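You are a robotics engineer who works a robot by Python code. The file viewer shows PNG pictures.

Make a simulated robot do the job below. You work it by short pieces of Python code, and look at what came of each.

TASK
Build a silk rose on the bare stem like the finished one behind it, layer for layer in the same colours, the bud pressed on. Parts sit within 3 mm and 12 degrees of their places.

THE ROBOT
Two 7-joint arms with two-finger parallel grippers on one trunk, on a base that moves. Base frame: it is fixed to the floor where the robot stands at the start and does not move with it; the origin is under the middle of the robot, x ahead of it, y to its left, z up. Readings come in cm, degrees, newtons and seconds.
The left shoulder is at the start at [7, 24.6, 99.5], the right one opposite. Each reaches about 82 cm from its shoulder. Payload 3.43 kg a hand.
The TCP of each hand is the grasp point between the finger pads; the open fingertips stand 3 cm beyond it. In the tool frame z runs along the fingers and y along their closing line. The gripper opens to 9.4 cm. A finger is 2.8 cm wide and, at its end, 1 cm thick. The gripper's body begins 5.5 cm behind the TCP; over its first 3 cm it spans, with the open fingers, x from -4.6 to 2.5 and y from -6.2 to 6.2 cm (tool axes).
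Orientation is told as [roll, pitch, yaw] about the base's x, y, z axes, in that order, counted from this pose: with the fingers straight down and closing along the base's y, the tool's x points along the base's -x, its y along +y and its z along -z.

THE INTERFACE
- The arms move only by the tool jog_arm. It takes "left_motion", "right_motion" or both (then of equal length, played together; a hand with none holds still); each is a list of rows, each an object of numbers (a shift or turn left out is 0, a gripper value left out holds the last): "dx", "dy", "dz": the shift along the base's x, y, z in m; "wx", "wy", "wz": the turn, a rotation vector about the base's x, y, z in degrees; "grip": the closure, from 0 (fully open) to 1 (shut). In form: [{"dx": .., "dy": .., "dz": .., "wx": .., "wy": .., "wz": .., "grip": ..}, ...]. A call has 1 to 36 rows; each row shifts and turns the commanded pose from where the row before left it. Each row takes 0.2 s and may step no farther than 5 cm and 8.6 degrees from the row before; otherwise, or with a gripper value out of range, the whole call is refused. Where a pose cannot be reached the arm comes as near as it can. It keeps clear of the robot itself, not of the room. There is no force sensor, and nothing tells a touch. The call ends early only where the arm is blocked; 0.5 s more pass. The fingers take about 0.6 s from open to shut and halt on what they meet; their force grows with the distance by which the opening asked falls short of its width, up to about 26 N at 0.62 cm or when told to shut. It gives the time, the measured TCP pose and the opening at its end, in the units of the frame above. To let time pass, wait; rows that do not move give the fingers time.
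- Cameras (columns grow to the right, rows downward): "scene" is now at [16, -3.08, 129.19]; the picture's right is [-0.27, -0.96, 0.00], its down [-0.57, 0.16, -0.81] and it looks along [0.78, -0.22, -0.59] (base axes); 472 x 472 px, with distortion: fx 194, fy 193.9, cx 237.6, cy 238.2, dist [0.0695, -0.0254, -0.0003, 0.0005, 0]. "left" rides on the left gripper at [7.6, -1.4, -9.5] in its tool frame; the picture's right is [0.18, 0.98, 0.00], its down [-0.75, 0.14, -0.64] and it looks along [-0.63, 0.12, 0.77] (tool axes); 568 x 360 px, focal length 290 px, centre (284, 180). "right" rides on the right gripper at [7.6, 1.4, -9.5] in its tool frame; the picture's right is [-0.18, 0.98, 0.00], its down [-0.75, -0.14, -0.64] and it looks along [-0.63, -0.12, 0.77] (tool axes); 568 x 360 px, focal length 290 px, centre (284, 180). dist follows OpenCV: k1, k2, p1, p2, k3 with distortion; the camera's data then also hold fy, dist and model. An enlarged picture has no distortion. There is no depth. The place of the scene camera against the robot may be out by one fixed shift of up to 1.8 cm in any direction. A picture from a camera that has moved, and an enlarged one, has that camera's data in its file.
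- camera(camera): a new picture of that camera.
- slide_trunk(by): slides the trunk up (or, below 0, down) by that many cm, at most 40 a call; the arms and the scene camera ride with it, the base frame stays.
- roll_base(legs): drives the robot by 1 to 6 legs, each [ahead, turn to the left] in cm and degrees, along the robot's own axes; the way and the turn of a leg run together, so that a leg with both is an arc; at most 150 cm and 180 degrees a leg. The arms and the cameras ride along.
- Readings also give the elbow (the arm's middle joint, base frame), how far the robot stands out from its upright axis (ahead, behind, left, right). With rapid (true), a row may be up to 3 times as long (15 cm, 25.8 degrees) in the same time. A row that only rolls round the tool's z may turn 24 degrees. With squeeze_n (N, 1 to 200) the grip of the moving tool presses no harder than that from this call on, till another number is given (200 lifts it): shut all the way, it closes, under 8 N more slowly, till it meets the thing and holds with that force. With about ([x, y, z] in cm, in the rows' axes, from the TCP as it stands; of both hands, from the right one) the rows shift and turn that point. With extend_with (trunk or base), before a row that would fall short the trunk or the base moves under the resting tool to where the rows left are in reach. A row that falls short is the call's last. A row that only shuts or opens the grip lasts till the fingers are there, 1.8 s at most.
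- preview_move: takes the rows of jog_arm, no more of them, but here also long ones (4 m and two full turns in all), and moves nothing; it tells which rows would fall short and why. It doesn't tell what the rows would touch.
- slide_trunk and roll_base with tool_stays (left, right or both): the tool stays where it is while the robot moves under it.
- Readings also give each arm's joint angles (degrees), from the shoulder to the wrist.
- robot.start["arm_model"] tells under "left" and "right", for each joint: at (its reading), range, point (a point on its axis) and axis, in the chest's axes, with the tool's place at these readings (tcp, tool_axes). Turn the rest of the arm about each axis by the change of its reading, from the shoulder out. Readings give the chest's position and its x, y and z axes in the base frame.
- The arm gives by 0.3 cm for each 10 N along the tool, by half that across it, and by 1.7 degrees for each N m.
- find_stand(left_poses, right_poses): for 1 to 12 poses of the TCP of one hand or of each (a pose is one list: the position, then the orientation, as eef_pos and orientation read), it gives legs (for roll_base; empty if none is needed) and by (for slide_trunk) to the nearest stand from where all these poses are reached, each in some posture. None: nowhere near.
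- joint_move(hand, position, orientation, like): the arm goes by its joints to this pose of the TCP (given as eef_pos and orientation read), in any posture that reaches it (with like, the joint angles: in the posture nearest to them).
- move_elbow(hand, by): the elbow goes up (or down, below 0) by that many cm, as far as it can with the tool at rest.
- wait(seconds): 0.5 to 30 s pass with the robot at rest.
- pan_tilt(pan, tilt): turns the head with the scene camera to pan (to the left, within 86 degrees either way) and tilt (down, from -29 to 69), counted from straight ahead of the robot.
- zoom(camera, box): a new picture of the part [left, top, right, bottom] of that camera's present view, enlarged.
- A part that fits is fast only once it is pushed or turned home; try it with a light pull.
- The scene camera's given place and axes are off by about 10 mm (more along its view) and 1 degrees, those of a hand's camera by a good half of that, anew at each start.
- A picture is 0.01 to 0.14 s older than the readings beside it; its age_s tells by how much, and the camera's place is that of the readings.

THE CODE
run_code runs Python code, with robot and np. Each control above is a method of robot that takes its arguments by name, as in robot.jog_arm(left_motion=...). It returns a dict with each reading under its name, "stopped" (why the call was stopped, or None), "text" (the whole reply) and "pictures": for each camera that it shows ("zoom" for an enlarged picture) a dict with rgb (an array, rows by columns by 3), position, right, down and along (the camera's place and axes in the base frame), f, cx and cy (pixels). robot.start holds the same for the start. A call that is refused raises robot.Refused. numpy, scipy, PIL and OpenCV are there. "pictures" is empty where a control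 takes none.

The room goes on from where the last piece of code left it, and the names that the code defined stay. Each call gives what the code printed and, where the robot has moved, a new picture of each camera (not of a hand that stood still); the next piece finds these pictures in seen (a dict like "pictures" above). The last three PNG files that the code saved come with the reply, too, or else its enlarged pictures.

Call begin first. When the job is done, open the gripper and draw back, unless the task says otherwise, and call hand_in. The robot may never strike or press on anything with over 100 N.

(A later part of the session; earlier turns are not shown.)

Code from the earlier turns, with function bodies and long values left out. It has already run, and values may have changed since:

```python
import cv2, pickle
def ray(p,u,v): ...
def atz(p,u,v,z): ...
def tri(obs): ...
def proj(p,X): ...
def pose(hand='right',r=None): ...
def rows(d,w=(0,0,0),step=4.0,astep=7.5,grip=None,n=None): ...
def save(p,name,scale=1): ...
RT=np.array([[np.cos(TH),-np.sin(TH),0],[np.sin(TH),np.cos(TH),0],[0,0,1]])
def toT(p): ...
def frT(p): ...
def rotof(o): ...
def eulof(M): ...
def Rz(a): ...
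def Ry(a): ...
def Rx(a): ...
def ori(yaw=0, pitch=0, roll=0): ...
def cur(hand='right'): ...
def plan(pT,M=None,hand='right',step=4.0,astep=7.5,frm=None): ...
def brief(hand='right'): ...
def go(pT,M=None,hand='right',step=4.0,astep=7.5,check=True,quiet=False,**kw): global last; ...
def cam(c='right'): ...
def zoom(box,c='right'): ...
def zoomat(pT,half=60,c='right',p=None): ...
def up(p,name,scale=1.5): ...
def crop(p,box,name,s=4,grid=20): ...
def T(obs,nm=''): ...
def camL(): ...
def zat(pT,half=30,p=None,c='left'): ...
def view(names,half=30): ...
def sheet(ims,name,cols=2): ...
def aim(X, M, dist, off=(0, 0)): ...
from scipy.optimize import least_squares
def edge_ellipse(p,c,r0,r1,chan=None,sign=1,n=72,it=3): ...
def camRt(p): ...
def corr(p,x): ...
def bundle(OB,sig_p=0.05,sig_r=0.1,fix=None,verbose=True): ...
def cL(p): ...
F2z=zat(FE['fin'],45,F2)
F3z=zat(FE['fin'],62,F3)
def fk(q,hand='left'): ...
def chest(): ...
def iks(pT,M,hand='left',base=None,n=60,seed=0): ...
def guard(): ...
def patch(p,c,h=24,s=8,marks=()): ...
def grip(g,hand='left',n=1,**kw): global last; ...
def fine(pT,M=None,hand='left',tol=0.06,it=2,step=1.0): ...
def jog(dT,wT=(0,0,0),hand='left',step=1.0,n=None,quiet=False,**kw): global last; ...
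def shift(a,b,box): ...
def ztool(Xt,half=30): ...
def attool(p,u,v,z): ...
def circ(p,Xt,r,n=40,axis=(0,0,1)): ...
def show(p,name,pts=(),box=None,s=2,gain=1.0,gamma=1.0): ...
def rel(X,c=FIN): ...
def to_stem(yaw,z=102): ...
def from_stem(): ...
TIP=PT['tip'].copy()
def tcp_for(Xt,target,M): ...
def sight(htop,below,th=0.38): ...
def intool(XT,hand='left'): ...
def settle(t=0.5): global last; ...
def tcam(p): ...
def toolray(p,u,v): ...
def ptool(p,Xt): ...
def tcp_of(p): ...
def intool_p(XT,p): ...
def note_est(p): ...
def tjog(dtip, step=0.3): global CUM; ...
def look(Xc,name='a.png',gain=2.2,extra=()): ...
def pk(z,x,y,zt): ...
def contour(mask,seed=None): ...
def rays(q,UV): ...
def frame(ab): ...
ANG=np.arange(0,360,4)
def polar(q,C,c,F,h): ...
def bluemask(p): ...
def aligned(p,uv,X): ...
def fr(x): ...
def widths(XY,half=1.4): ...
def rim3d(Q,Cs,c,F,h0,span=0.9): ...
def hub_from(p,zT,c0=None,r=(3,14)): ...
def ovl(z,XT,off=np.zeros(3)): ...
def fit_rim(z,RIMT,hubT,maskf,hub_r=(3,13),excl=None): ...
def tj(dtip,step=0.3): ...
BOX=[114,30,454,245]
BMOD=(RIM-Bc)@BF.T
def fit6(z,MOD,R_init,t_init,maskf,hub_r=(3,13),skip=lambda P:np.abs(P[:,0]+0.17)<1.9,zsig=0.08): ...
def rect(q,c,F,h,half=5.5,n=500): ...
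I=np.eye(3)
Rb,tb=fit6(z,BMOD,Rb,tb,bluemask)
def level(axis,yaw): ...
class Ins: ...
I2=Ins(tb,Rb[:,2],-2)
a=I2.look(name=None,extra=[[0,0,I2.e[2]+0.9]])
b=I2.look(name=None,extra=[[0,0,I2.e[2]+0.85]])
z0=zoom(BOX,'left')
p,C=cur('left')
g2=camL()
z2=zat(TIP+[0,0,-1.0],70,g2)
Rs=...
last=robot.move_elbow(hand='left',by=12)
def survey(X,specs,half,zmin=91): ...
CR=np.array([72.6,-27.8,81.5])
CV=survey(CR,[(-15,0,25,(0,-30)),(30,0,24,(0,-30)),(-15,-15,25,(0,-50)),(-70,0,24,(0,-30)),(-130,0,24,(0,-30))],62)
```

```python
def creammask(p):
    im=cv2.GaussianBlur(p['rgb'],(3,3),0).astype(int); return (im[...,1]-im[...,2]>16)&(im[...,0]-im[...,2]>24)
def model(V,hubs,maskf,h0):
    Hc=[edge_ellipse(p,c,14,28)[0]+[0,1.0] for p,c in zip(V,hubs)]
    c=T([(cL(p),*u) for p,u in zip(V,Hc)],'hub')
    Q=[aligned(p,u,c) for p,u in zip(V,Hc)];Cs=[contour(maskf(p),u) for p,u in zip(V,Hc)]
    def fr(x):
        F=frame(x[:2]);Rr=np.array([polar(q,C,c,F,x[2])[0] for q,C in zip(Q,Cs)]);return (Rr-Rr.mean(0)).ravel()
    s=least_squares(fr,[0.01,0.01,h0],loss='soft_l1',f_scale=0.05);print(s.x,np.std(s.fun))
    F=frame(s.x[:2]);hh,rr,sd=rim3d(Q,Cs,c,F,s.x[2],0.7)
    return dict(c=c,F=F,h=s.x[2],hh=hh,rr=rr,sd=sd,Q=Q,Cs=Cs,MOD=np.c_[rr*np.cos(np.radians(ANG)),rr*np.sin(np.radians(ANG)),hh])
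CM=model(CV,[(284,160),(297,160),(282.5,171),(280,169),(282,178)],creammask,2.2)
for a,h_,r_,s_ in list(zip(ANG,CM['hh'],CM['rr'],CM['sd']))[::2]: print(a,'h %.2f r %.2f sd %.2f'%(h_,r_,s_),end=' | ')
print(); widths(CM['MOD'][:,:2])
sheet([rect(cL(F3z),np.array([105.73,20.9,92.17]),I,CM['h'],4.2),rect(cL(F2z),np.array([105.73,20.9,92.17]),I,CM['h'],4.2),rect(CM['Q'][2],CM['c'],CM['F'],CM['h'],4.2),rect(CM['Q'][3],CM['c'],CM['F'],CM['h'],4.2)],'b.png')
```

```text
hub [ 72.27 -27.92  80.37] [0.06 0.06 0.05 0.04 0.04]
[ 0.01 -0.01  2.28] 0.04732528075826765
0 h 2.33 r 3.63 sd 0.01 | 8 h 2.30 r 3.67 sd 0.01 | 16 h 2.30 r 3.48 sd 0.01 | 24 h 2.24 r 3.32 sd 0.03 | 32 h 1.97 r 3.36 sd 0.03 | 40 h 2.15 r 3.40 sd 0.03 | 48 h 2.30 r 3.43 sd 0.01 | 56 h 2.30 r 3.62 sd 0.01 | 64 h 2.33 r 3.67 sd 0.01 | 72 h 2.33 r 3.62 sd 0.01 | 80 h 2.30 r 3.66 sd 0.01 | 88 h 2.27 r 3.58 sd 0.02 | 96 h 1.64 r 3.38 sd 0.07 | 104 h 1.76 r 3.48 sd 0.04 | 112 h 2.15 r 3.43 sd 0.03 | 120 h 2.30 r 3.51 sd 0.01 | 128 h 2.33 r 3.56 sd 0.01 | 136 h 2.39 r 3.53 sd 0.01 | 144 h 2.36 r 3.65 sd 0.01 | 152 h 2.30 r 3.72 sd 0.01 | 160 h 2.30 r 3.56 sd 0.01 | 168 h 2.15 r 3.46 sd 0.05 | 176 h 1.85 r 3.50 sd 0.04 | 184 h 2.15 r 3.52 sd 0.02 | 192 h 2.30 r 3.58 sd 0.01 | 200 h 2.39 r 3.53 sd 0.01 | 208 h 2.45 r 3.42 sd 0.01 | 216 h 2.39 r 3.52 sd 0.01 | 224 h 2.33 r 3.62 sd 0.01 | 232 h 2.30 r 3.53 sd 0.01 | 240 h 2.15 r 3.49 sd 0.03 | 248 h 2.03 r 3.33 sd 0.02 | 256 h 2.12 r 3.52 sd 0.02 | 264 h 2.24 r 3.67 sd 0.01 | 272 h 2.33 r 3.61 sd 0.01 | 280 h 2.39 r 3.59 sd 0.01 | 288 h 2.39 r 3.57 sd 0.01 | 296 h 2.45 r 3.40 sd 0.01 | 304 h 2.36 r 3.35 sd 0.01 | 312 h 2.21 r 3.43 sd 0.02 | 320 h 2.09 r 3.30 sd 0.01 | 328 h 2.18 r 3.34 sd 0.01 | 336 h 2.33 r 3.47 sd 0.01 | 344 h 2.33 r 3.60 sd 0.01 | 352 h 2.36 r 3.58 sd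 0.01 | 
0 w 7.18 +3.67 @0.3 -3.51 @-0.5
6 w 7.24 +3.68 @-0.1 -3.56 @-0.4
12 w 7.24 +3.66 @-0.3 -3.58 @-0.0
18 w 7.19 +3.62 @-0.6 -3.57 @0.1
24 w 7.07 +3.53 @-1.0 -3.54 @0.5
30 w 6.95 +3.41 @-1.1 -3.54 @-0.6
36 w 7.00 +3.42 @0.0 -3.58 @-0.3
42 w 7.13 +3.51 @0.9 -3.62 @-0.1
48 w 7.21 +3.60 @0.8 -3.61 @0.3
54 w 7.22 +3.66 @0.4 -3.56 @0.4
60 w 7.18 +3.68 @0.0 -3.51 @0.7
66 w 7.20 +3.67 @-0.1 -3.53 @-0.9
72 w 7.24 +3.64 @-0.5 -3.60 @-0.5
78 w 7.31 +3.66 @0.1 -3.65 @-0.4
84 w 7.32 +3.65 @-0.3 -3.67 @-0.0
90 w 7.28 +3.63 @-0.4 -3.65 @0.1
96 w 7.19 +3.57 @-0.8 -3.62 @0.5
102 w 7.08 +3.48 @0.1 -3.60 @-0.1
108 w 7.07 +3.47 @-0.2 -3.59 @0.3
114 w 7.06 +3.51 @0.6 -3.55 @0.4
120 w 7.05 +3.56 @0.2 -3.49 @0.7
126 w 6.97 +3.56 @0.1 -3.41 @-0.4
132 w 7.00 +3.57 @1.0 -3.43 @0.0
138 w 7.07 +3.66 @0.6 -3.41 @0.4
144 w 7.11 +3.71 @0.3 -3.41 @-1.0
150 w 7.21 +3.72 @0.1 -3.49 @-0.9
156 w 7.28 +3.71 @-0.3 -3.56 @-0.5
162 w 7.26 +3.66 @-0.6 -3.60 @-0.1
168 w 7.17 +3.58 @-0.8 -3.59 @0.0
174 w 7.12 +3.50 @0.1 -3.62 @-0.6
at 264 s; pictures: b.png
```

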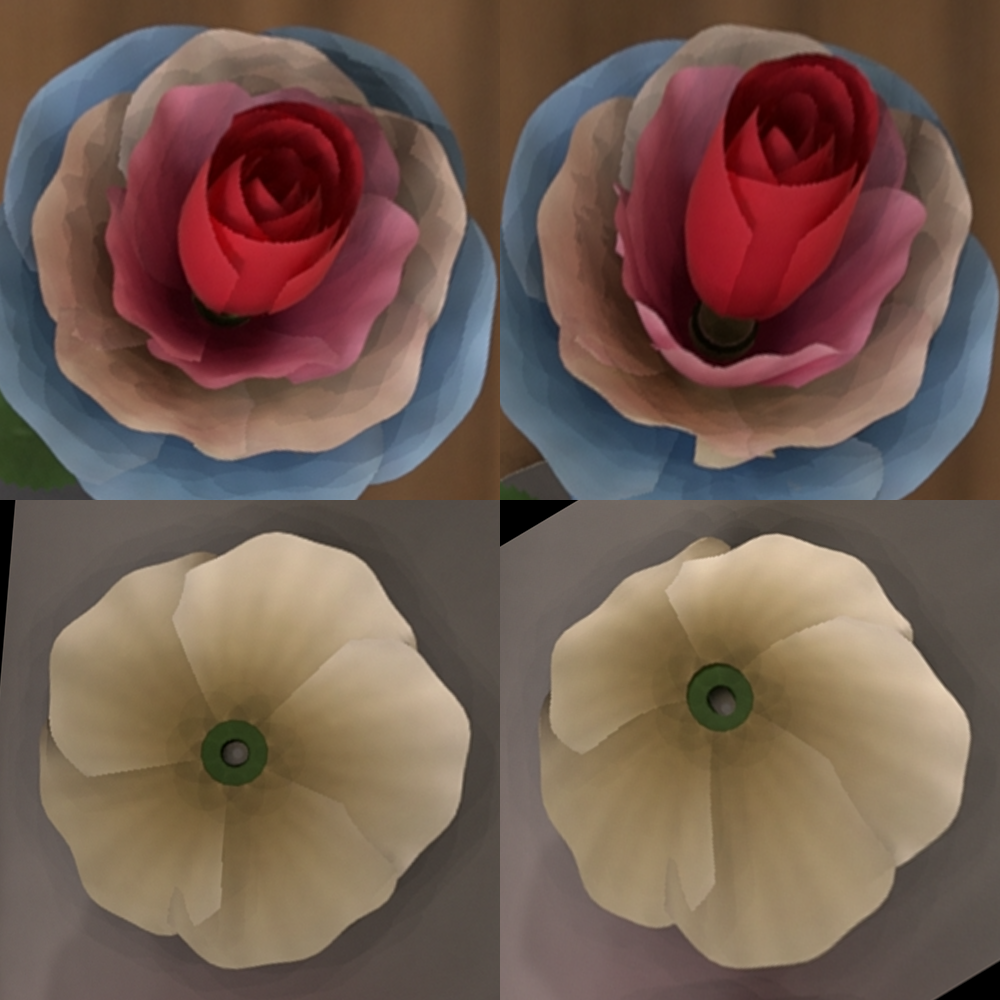

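```python
M=ori(yaw=-111,pitch=-13); MT=RT.T@M
rimc=CM['c']+CM['F'][2]*2.3
tcpG=rimc-MT@np.array([-0.8,0.0,2.08]); print(tcpG)
go(tcpG+[0,0,5],M,hand='left',step=2); guard()
grip(1-8.3/9.4)
go(tcpG+[0,0,1.9],M,hand='left',step=1); settle()
CRIM=CM['c']+CM['MOD']@CM['F']
z=zoom(BOX,'left'); P_,H_,lo,hi=fit_rim(z,CRIM,CM['c'],creammask,hub_r=(12,26)); print('centre err',(lo[1]+hi[1])/2-0.05)
show(z,'a.png',[np.array([ptool(z,X) for X in P_])],s=2,gain=1.3)
```

```text
[ 72.39 -27.66  84.88]
left T [ 72.48 -27.75  89.8 ] rpy [  -0.3   13.  -111.1] gap 9.4 q [  77.8    4.8   75.8   84.8  -69.5 -105.    25.8] elb [ 75.67   0.17 117.8 ] t 265.8 stop None
gap 8.48 None
left T [ 72.48 -27.43  86.79] rpy [   0.1   13.  -111.1] gap 8.47 q [  74.     4.    74.6   82.   -74.4 -102.2   24. ] elb [ 74.84   0.08 116.29] t 268.3 stop None
off [-0.04 -0.01  0.15] hub [-1.81  0.08  6.26] lo [-0.86 -3.59  4.08] hi [-1.01  3.69  4.1 ] rms 0.5166219817702087
centre err 0.0009549783178797594
at 269 s; pictures: scene, left, a.png
```

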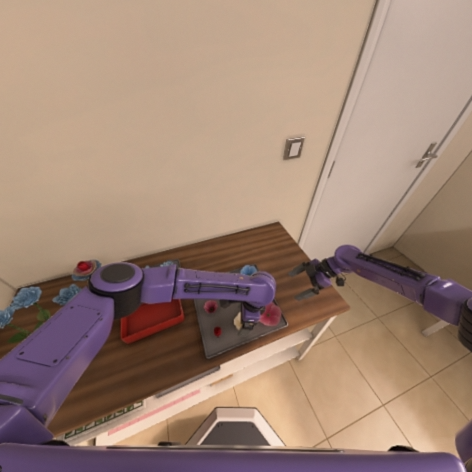

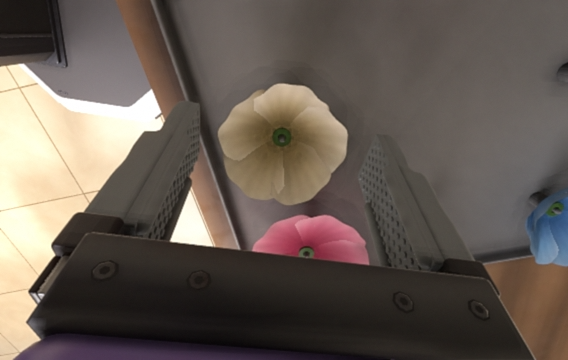

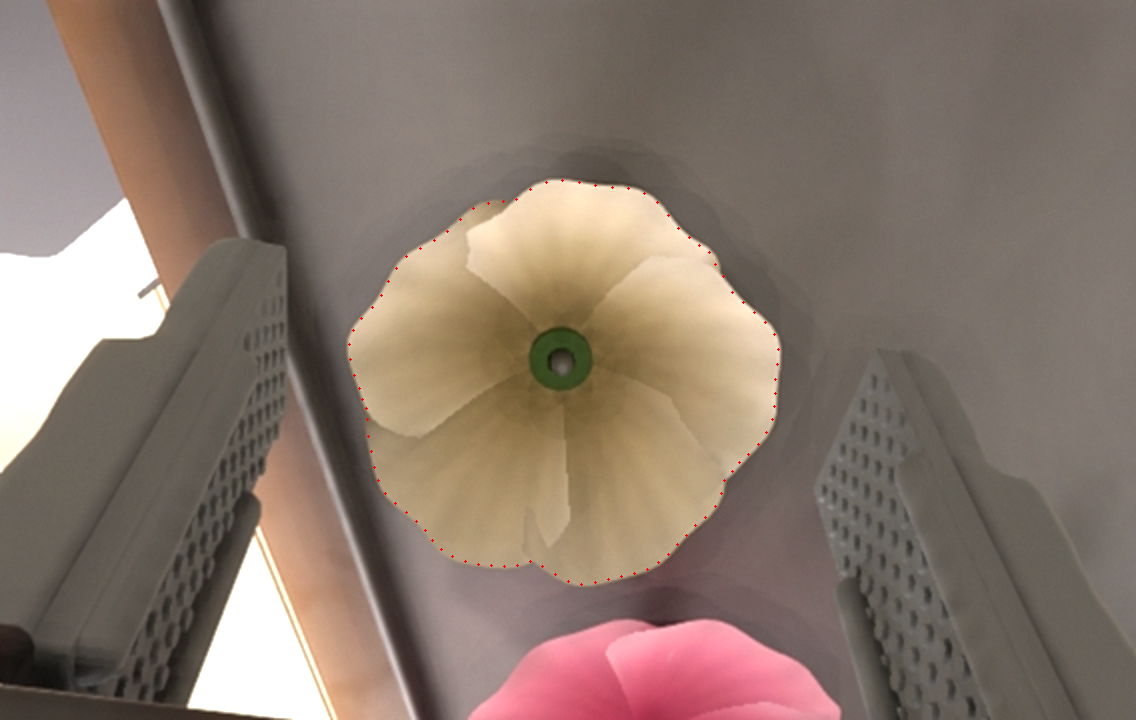

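```python
jog([0,0,-2.0],step=0.4); settle()
z=zoom(BOX,'left'); P_,H_,lo,hi=fit_rim(z,CRIM,CM['c'],creammask,hub_r=(12,28)); ce=H_[1]-0.06; print('centre err',ce)
if abs(ce)>0.05:
    tj([0,-ce,0]); z=zoom(BOX,'left'); P_,H_,lo,hi=fit_rim(z,CRIM,CM['c'],creammask,hub_r=(12,28))
i0=z
if abs(H_[1]-0.06)<0.12:
    grip(1.0,squeeze_n=5); settle(); brief('left')
z=zoom(BOX,'left')
sheet([i0,z],'a.png')
```

```text
left T [ 72.22 -27.55  84.83] rpy [   0.1   13.  -111.1] gap 8.39 q [ 72.3   2.9  73.2  79.5 -76.6 -99.7  22.4] elb [ 74.61  -0.65 115.5 ] t 270.3 stop None
off [-0.19 -0.01  0.09] hub [-1.32  0.17  4.39] lo [-0.37 -3.49  2.2 ] hi [-0.51  3.79  2.23] rms 0.5684563825884247
centre err 0.11411675714336625
off [-0.07 -0.05  0.11] hub [-1.35 -0.    4.35] lo [-0.4  -3.67  2.17] hi [-0.54  3.61  2.19] rms 0.5206412024448956
gap 6.55 None
left T [ 72.55 -27.59  84.86] rpy [   0.1   13.  -111.1] gap 6.55 q [ 72.4   2.9  73.2  79.1 -76.5 -99.6  22. ] elb [ 74.61  -0.65 115.5 ] t 274.3 stop None
at 274 s; pictures: scene, left, a.png
```

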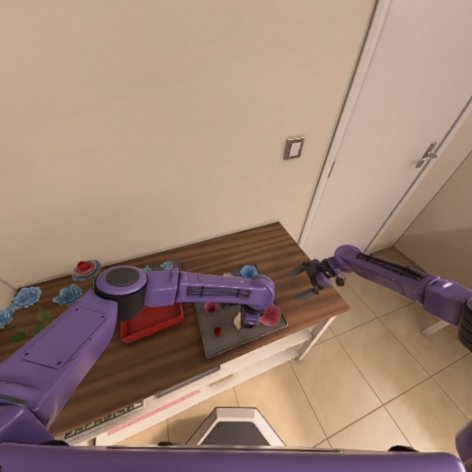

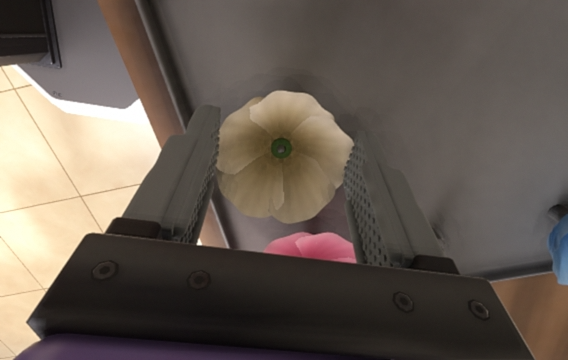

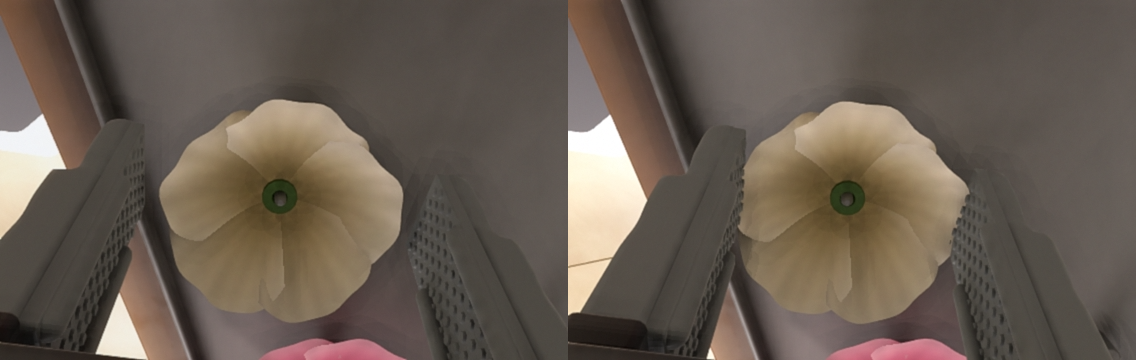

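```python
Ri=rotof(last['left_orientation']).T@RT@CM['F'].T
jog([0,0,1.2],step=0.2); jog([0,0,2.5],step=0.6); settle()
z=zoom(BOX,'left')
Rc,tc=fit6(z,CM['MOD'],Ri,H_,creammask,hub_r=(12,28),skip=lambda P:np.abs(P[:,0]+0.3)<1.9)
show(z,'a.png',[np.array([ptool(z,X) for X in CM['MOD']@Rc.T+tc])],s=2,gain=1.3)
s=zoomat(CM['c']+[0,0,4.5],45,'right'); up(s,'b.png')
```

```text
left T [ 72.56 -27.64  85.94] rpy [   0.1   13.  -111.1] gap 6.55 q [  72.8    3.7   74.5   80.4  -75.7 -101.5   22.9] elb [ 74.7   -0.35 115.95] t 275.9 stop None
left T [ 72.43 -27.49  88.4 ] rpy [   0.1   13.  -111.1] gap 6.55 q [  76.2    4.5   74.7   83.8  -72.1 -103.1   25. ] elb [ 75.19   0.01 117.59] t 277.4 stop None
drot [ 0.19  1.12 -0.01] hub [-1.38 -0.01  4.36] axis [ 0.2   0.01 -0.98] rms 0.609190725187104
at 278 s; pictures: scene, left, a.png, b.png
```

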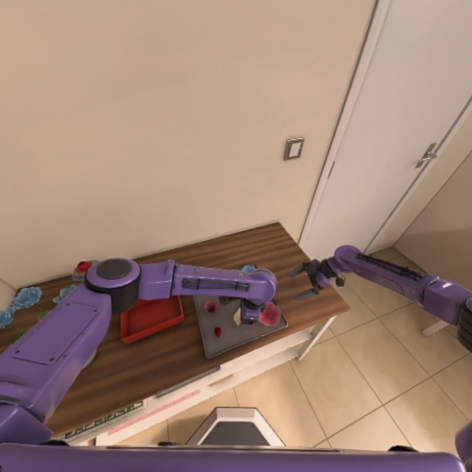

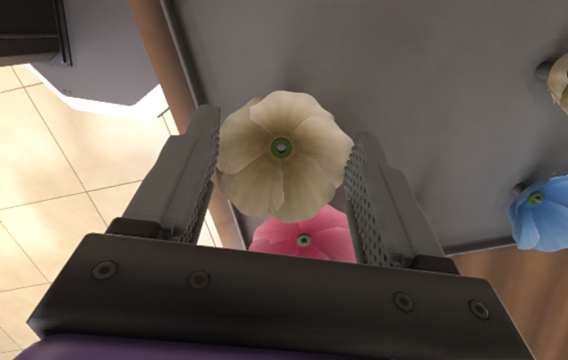

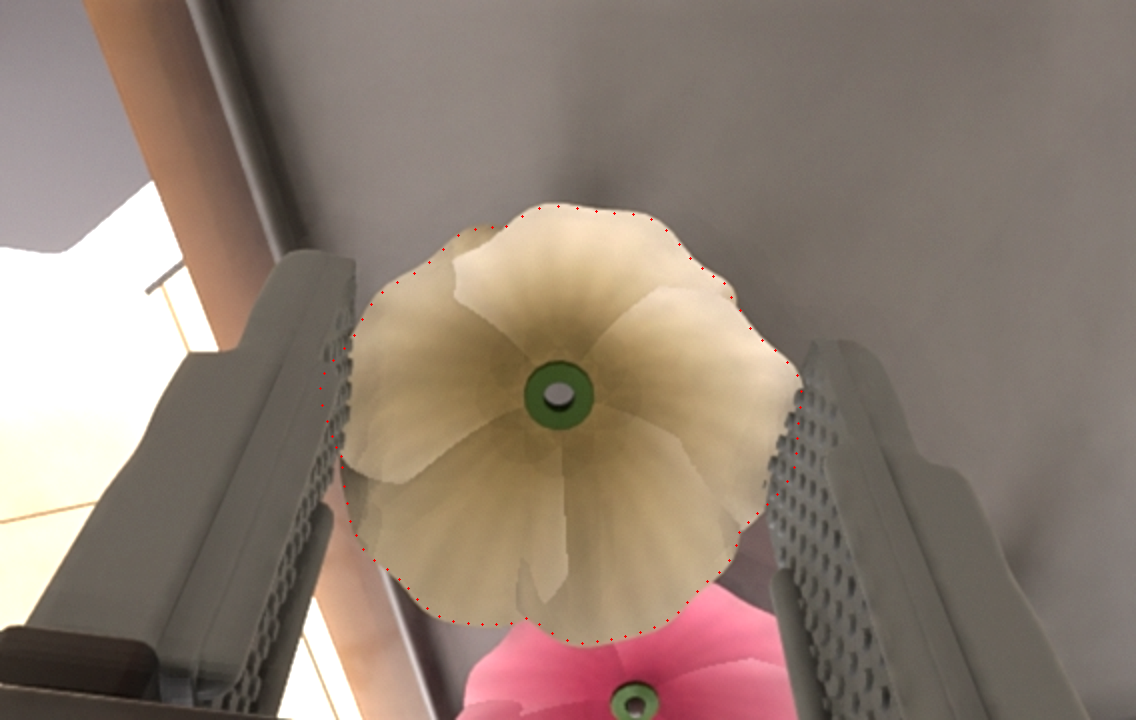

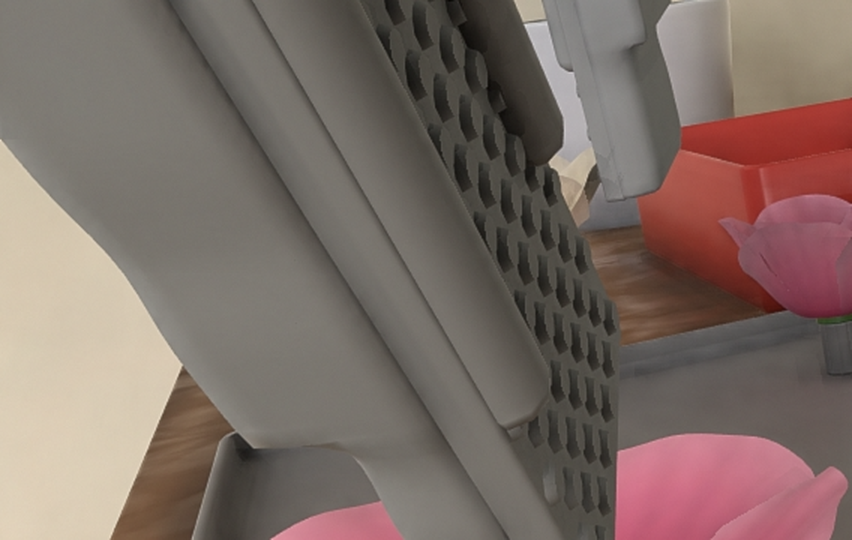

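```python
go([76,-24,97],ori(yaw=-100,pitch=-5),hand='left',step=2); guard()
to_stem(20)
if toT(last['left_elbow'])[2]<122: last=robot.move_elbow(hand='left',by=6); brief('left')
z=zoom(BOX,'left'); Rc,tc=fit6(z,CM['MOD'],Rc,tc,creammask,hub_r=(12,28),skip=lambda P:np.abs(P[:,0]+0.3)<1.9)
save(z,'b.png')
```

```text
left T [ 75.98 -24.27  97.02] rpy [  -0.1    4.9 -100. ] gap 6.55 q [  84.1   19.9   81.8   97.6  -64.6 -103.3   31.4] elb [ 78.05   7.08 121.86] t 279.5 stop None
left T [ 82.02  -0.17 111.04] rpy [ 0.1  0.  -5. ] gap 6.55 q [ 112.    70.9   74.1  124.4  -46.1 -109.6  103.4] elb [ 69.27  31.15 129.57] t 284.7 stop None
left T [ 81.95  12.12 114.02] rpy [-0.3  0.2  5.2] gap 6.55 q [ 120.3   93.5   73.9  126.7  -36.8 -128.1  105.6] elb [ 60.94  36.87 125.68] t 286.3 stop None
left T [ 82.03  23.93 114.03] rpy [ 0.1 -0.2  9.9] gap 6.55 q [ 120.4  109.1   78.3  120.9  -34.7 -141.4   98.1] elb [ 53.99  38.91 121.7 ] t 287.7 stop None
left T [ 79.94  34.15 112.95] rpy [ 0.2  0.2 19.8] gap 6.55 q [ 116.2  119.5   84.3  113.5  -37.8 -144.3   91.1] elb [ 49.15  38.92 120.41] t 289.1 stop None
left T [ 80.97  43.05 110.  ] rpy [-0.4  0.  20.1] gap 6.55 q [ 122.   120.2   79.8   97.7  -48.9 -140.7   71.7] elb [ 48.99  38.5  118.54] t 290.4 stop None
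left T [ 80.96  43.   110.02] rpy [-0.1 -0.2 20.1] gap 6.55 q [  98.3  119.4   91.4   97.8  -50.3 -122.6   61.2] elb [ 48.04  39.49 124.14] t 291.6 stop None
drot [-9.68 -4.37  0.76] hub [-0.86  0.15  2.41] axis [ 0.27 -0.15 -0.95] rms 14.075202404748111
at 292 s; pictures: scene, left, b.png
```

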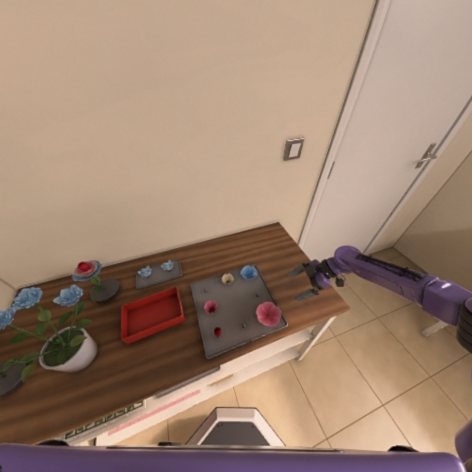

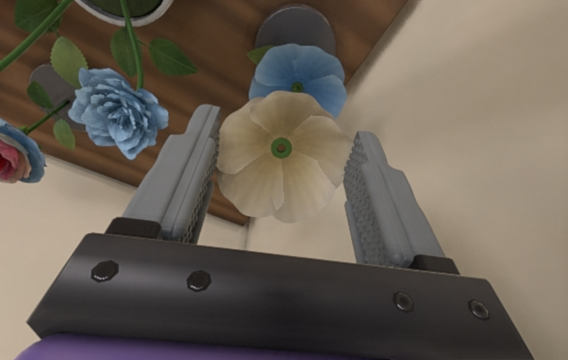

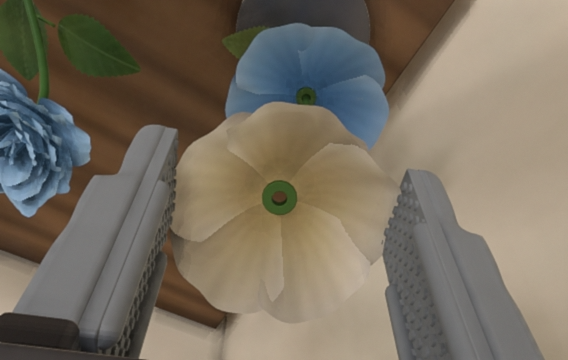

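```python
tc=np.array([-1.38,-0.01,4.36]); ac=np.array([0.205,0.01,-0.979])
I3=Ins(tc,ac,25.5)
St=I3.sight(0.6); print(St,I3.tcp(St))
go(I3.tcp(St)+[0,0,6],I3.M,hand='left',step=2,astep=5); guard()
go(I3.tcp(St)+[0,0,1.3],I3.M,hand='left',step=1.5); guard(); settle()
go(I3.tcp(St),I3.M,hand='left',step=0.5); settle()
I3.look();
```

```text
[ 0.24  0.2  -0.98] [82.7  45.22 99.26]
left T [ 82.7   45.22 105.08] rpy [ 0.7 11.9 25.7] gap 6.55 q [  93.6  107.7   85.    79.3  -44.6 -124.1   61.2] elb [ 53.66  38.76 124.55] t 292.8 stop None
left T [ 82.68  45.18 100.71] rpy [ 0.9 11.8 25.9] gap 6.55 q [  93.9  106.8   77.6   78.2  -49.2 -113.4   54.7] elb [ 54.06  38.94 124.81] t 294.1 stop None
left T [82.77 45.23 99.33] rpy [ 0.3 11.9 25.3] gap 6.55 q [  94.   106.2   75.    77.3  -50.  -110.    51.9] elb [ 54.16  38.83 124.27] t 295.7 stop None
rel est [ 0.14  0.21 -1.02] last [ 0.16  0.21 -1.04] [ 0.13  0.21 -1.01] gap 6.55
at 296 s; pictures: scene, left, a.png
```

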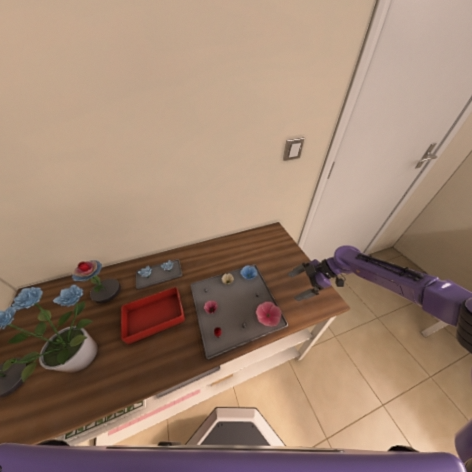

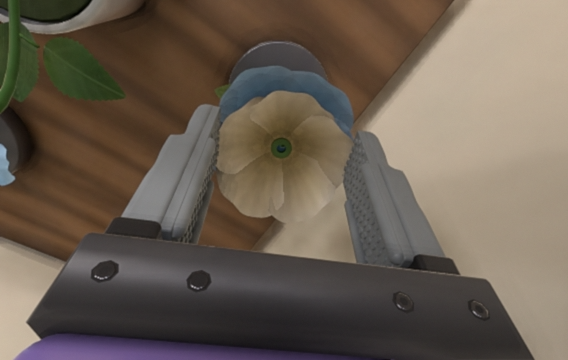

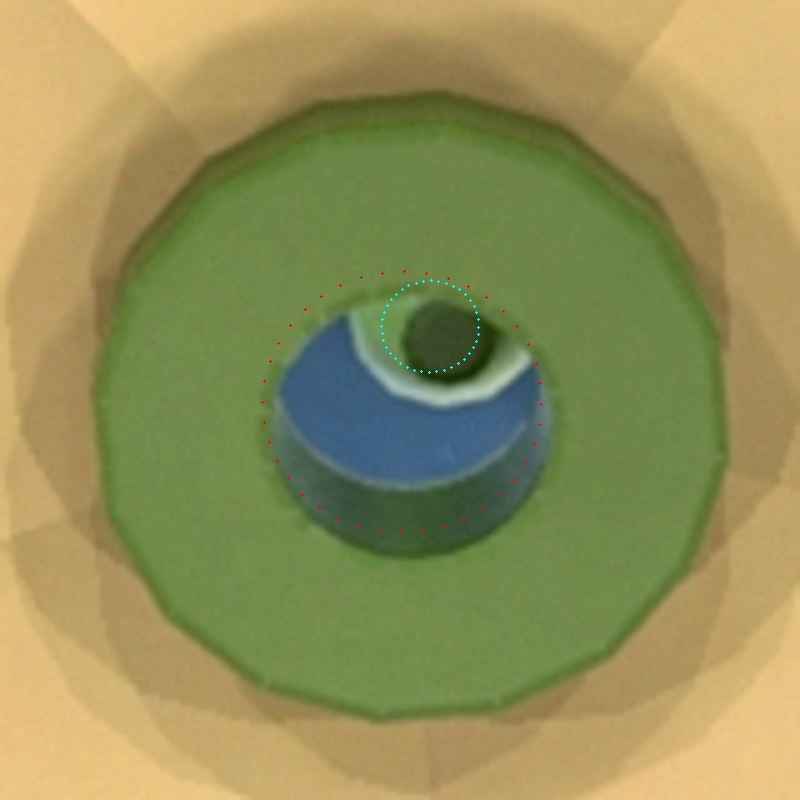

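```python
hc=I3.pick(413,424,0); print(hc); I3.h=I3.tool(hc)
t=I3.pick(449,341); print(t)
I3.mv([-t[0]*0.85,-t[1]*0.85,0.4]); I3.look(extra=[[0,0,I3.e[2]+0.4]]);
```

```text
[0.02 0.04 0.  ]
[ 0.12  0.22 -1.02]
rel est [ 0.02  0.   -0.67] last [ 0.02 -0.07 -0.73] [-0.03  0.03 -0.69] gap 6.55
at 298 s; pictures: scene, left, a.png
```

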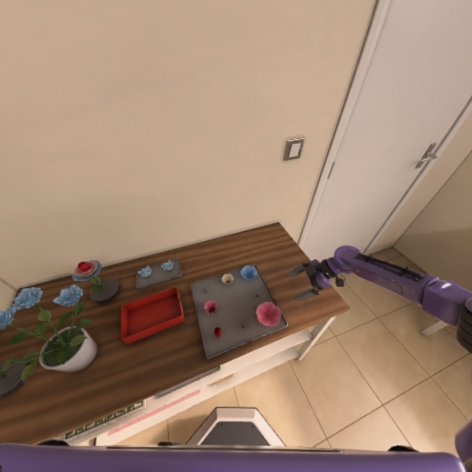

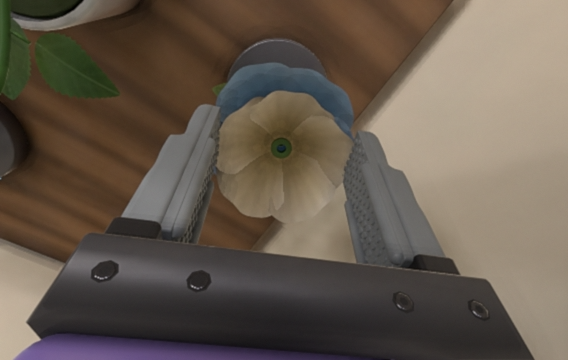

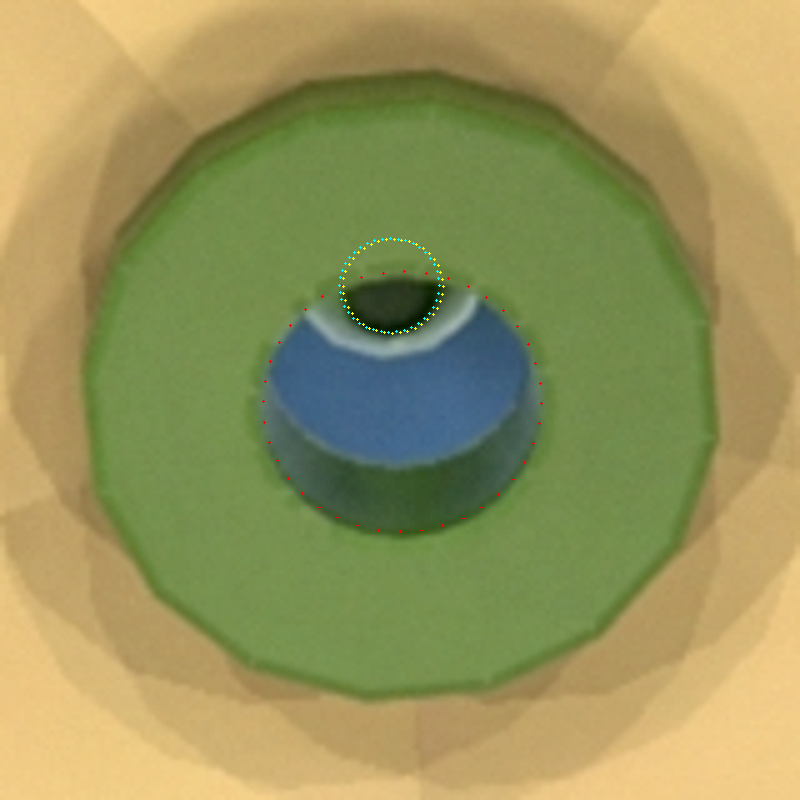

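```python
I3.mv([0,0,0.3]); a=I3.look(name=None,extra=[[0,0,I3.e[2]+0.3]])
I3.mv([0,0,0.3]); b=I3.look(name=None,extra=[[0,0,I3.e[2]+0.3]])
sheet([a,b],'a.png')
```

```text
rel est [ 0.04 -0.02 -0.37] last [ 0.03 -0.09 -0.4 ] [ 0.13 -0.06 -0.34] gap 6.55
rel est [ 0.02 -0.02 -0.06] last [-0.04 -0.06 -0.04] [-0.02  0.04 -0.04] gap 6.55
at 300 s; pictures: scene, left, a.png
```

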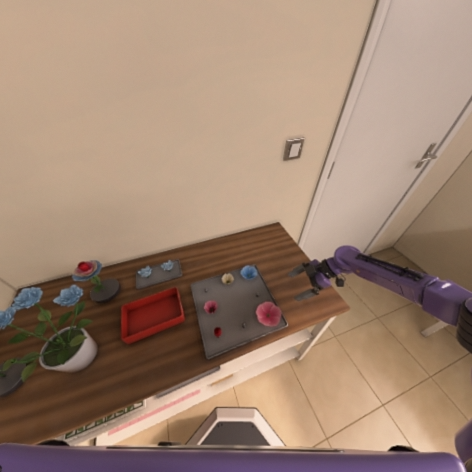

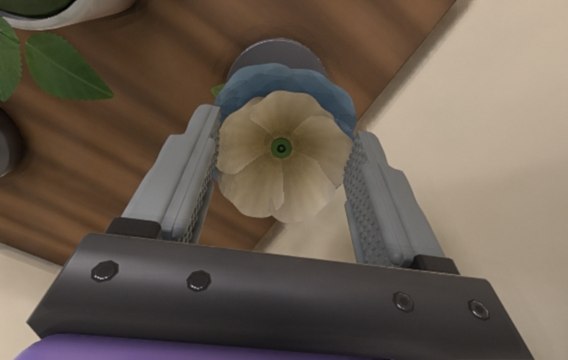

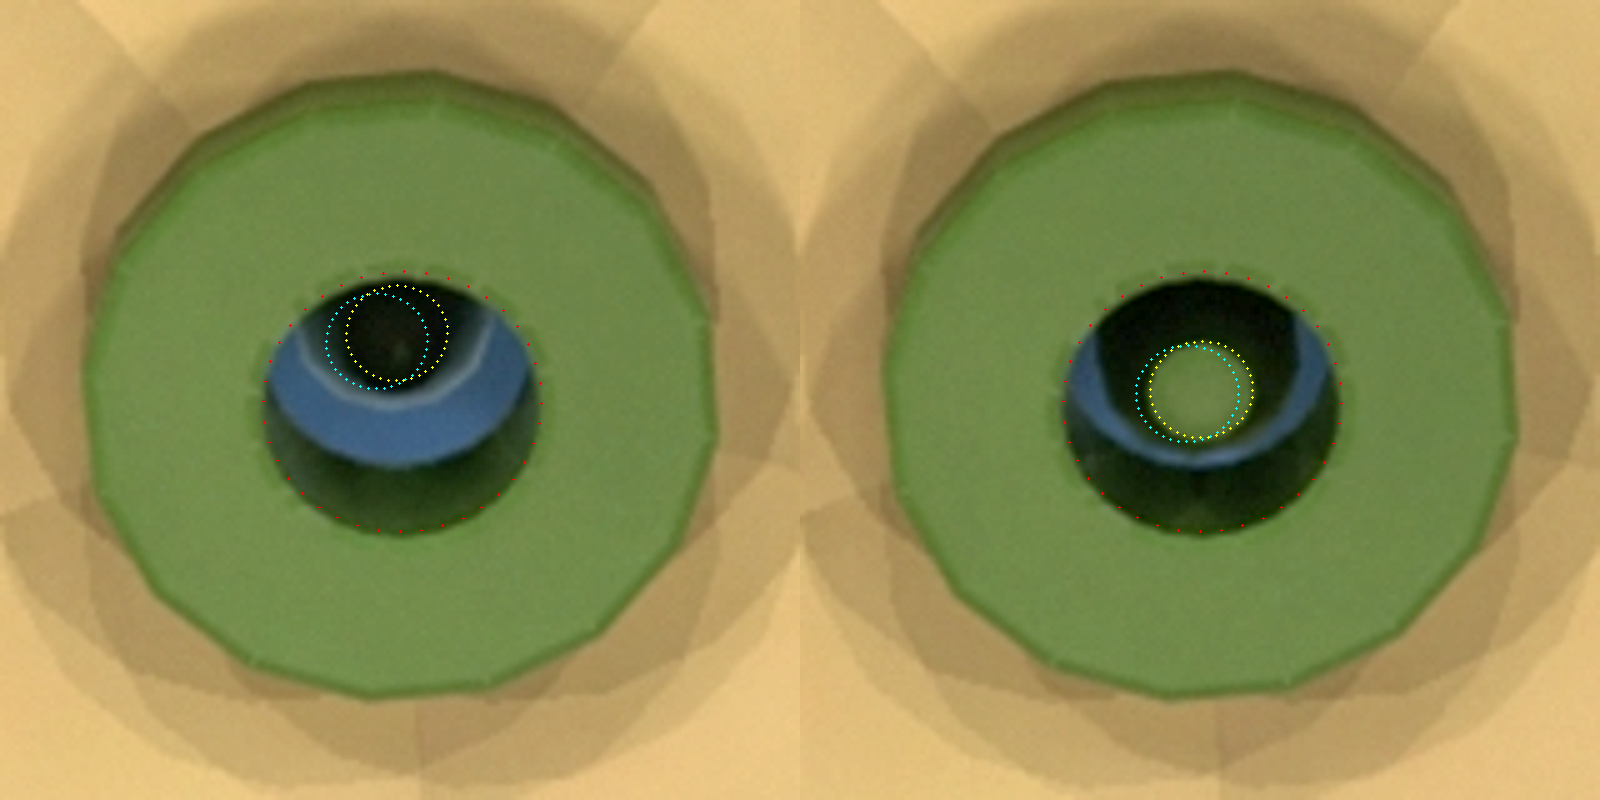

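```python
I3.mv([0,0,0.75]); a=I3.look(name=None,extra=[[0,0,I3.e[2]+0.75]])
I3.mv([0,0,0.66]); b=I3.look(name=None,extra=[[0,0,I3.e[2]+0.66]])
z0=zoom(BOX,'left')
sheet([cv2.resize(a,(360,360)),cv2.resize(b,(360,360)),z0],'a.png',3)
```

```text
rel est [-0.01 -0.03  0.69] last [-0.12  0.02  0.7 ] [-0.06 -0.06  0.77] gap 6.55
rel est [ 0.01 -0.01  1.36] last [0.11 0.03 1.34] [0.06 0.07 1.33] gap 6.55
at 303 s; pictures: scene, left, a.png
```

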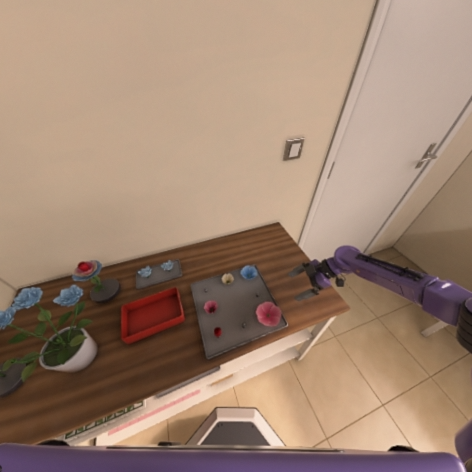

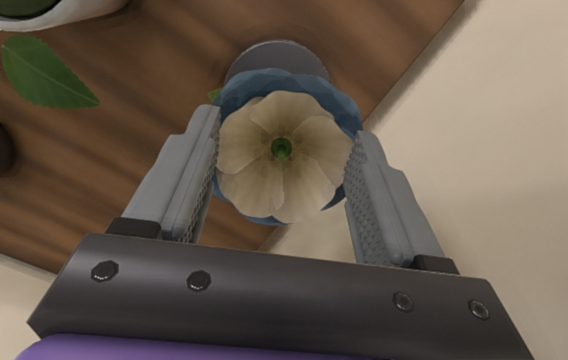

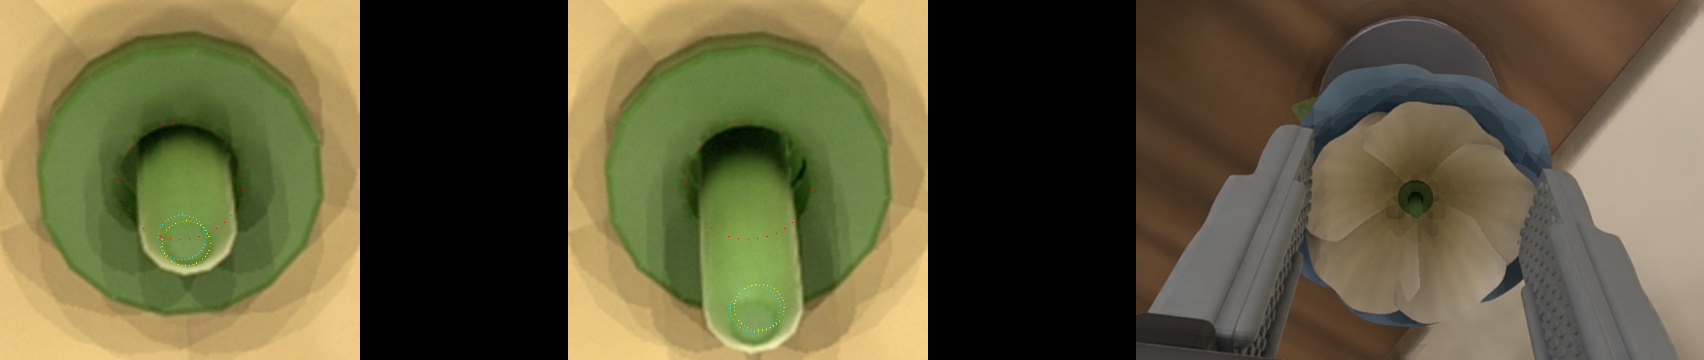

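```python
grip(1-7.7/9.4); settle()
z0=zoom(BOX,'left')
jog([0,0,2.0],step=0.5); jog([0,0,3],step=1.0); grip(0.0)
go([76,44.5,101],ori(yaw=10),hand='left',step=2); guard(); settle()
g2=camL(); z2=zat(TIP+[0,0,-0.7],65,g2)
sheet([z0,show(z2,None,[proj(cL(z2),frT(TIP)),proj(cL(z2),frT(TIP+[0,0,-1.56]))],gain=1.3,s=1)],'a.png')
```

```text
gap 7.74 None
left T [82.85 45.3  98.98] rpy [ 0.3 11.8 25.3] gap 7.74 q [  93.9  105.7   74.4   76.5  -50.2 -109.    51.1] elb [ 54.49  38.99 124.33] t 305.8 stop None
left T [ 82.9   45.48 102.13] rpy [ 0.3 11.8 25.3] gap 7.74 q [  93.9  106.8   79.6   77.4  -47.8 -116.2   55.1] elb [ 54.22  38.96 124.59] t 306.8 stop None
gap 9.38 None
left T [ 75.99  44.43 100.77] rpy [-0.1  0.   9.9] gap 9.38 q [  98.7  129.1   78.1  102.9  -63.6 -104.4   37.7] elb [ 42.98  38.79 122.37] t 308.8 stop None
at 309 s; pictures: scene, left, a.png
```

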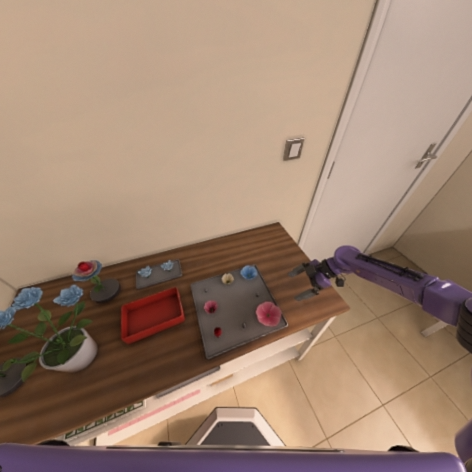

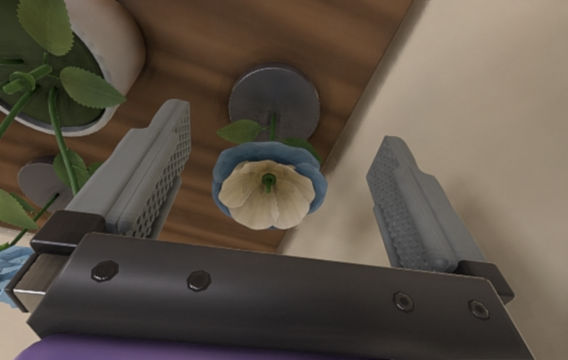

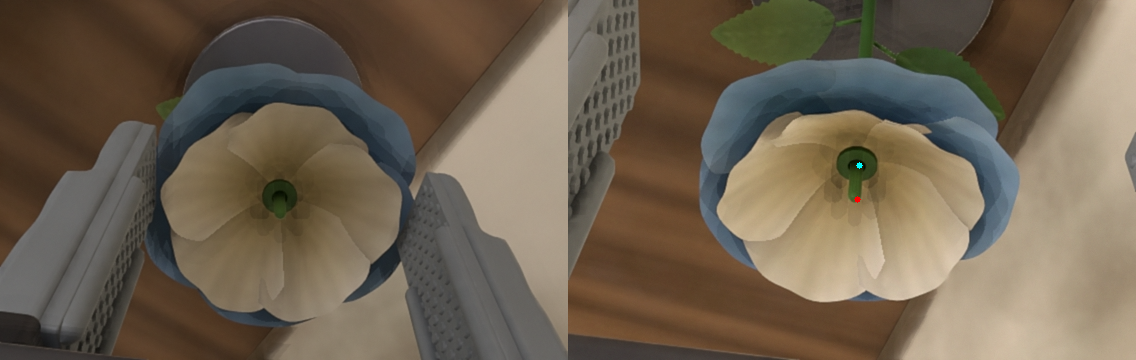

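```python
from_stem()
last=robot.move_elbow(hand='left',by=12); brief('left')
PK=np.array([81.64,-18.03,81.8])
PV=survey(PK,[(-15,-8,23,(0,-40)),(20,-8,23,(0,-40)),(-15,-18,23,(0,-50)),(-70,-8,23,(0,-40)),(-130,-8,23,(0,-40))],50,zmin=92)
sheet(PV,'a.png')
```

```text
left T [ 81.91 -15.22 102.4 ] rpy [ 0.4  0.4 -9.6] gap 9.38 q [  77.3   40.9   99.   108.1  -60.6 -115.3  115.3] elb [ 76.67  17.77 119.82] t 319.8 stop None
left T [ 81.86 -15.17 102.44] rpy [ 0.3  0.2 -9.6] gap 9.38 q [109.8  36.8  62.5 108.2 -54.6 -84.7 101.1] elb [ 76.95  16.51 131.81] t 321.4 stop None
left T [ 82.33 -18.22  93.51] rpy [  0.2   7.8 -15. ] gap 9.38 q [ 97.2  26.5  61.5  92.3 -53.2 -80.3  87.9] elb [ 78.33  10.83 126.27] t 323.5 stop None
left T [ 82.25 -18.09  93.59] rpy [-0.1  7.9 20. ] gap 9.38 q [100.2  28.4  57.3  95.4 -54.3 -70.7 118.1] elb [ 78.03  11.94 127.74] t 325.6 stop None
left T [ 84.92 -19.11  93.21] rpy [ -0.2  18.  -15.1] gap 9.38 q [ 92.6  21.3  64.6  75.6 -37.9 -92.3  79.9] elb [ 78.24   8.03 124.3 ] t 327.6 stop None
left T [ 81.33 -18.66  93.68] rpy [ -0.1   8.2 -69.9] gap 9.38 q [ 92.6  25.6  68.6  94.  -58.6 -92.5  45.1] elb [ 78.6   10.13 124.  ] t 330.8 stop None
left T [ 81.11 -18.18  93.74] rpy [   0.     7.9 -130. ] gap 9.38 q [ 88.6  29.2  73.8 101.2 -70.4 -96.1  -6.5] elb [ 78.01  11.98 122.11] t 333.7 stop None
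at 334 s; pictures: scene, left, a.png
```

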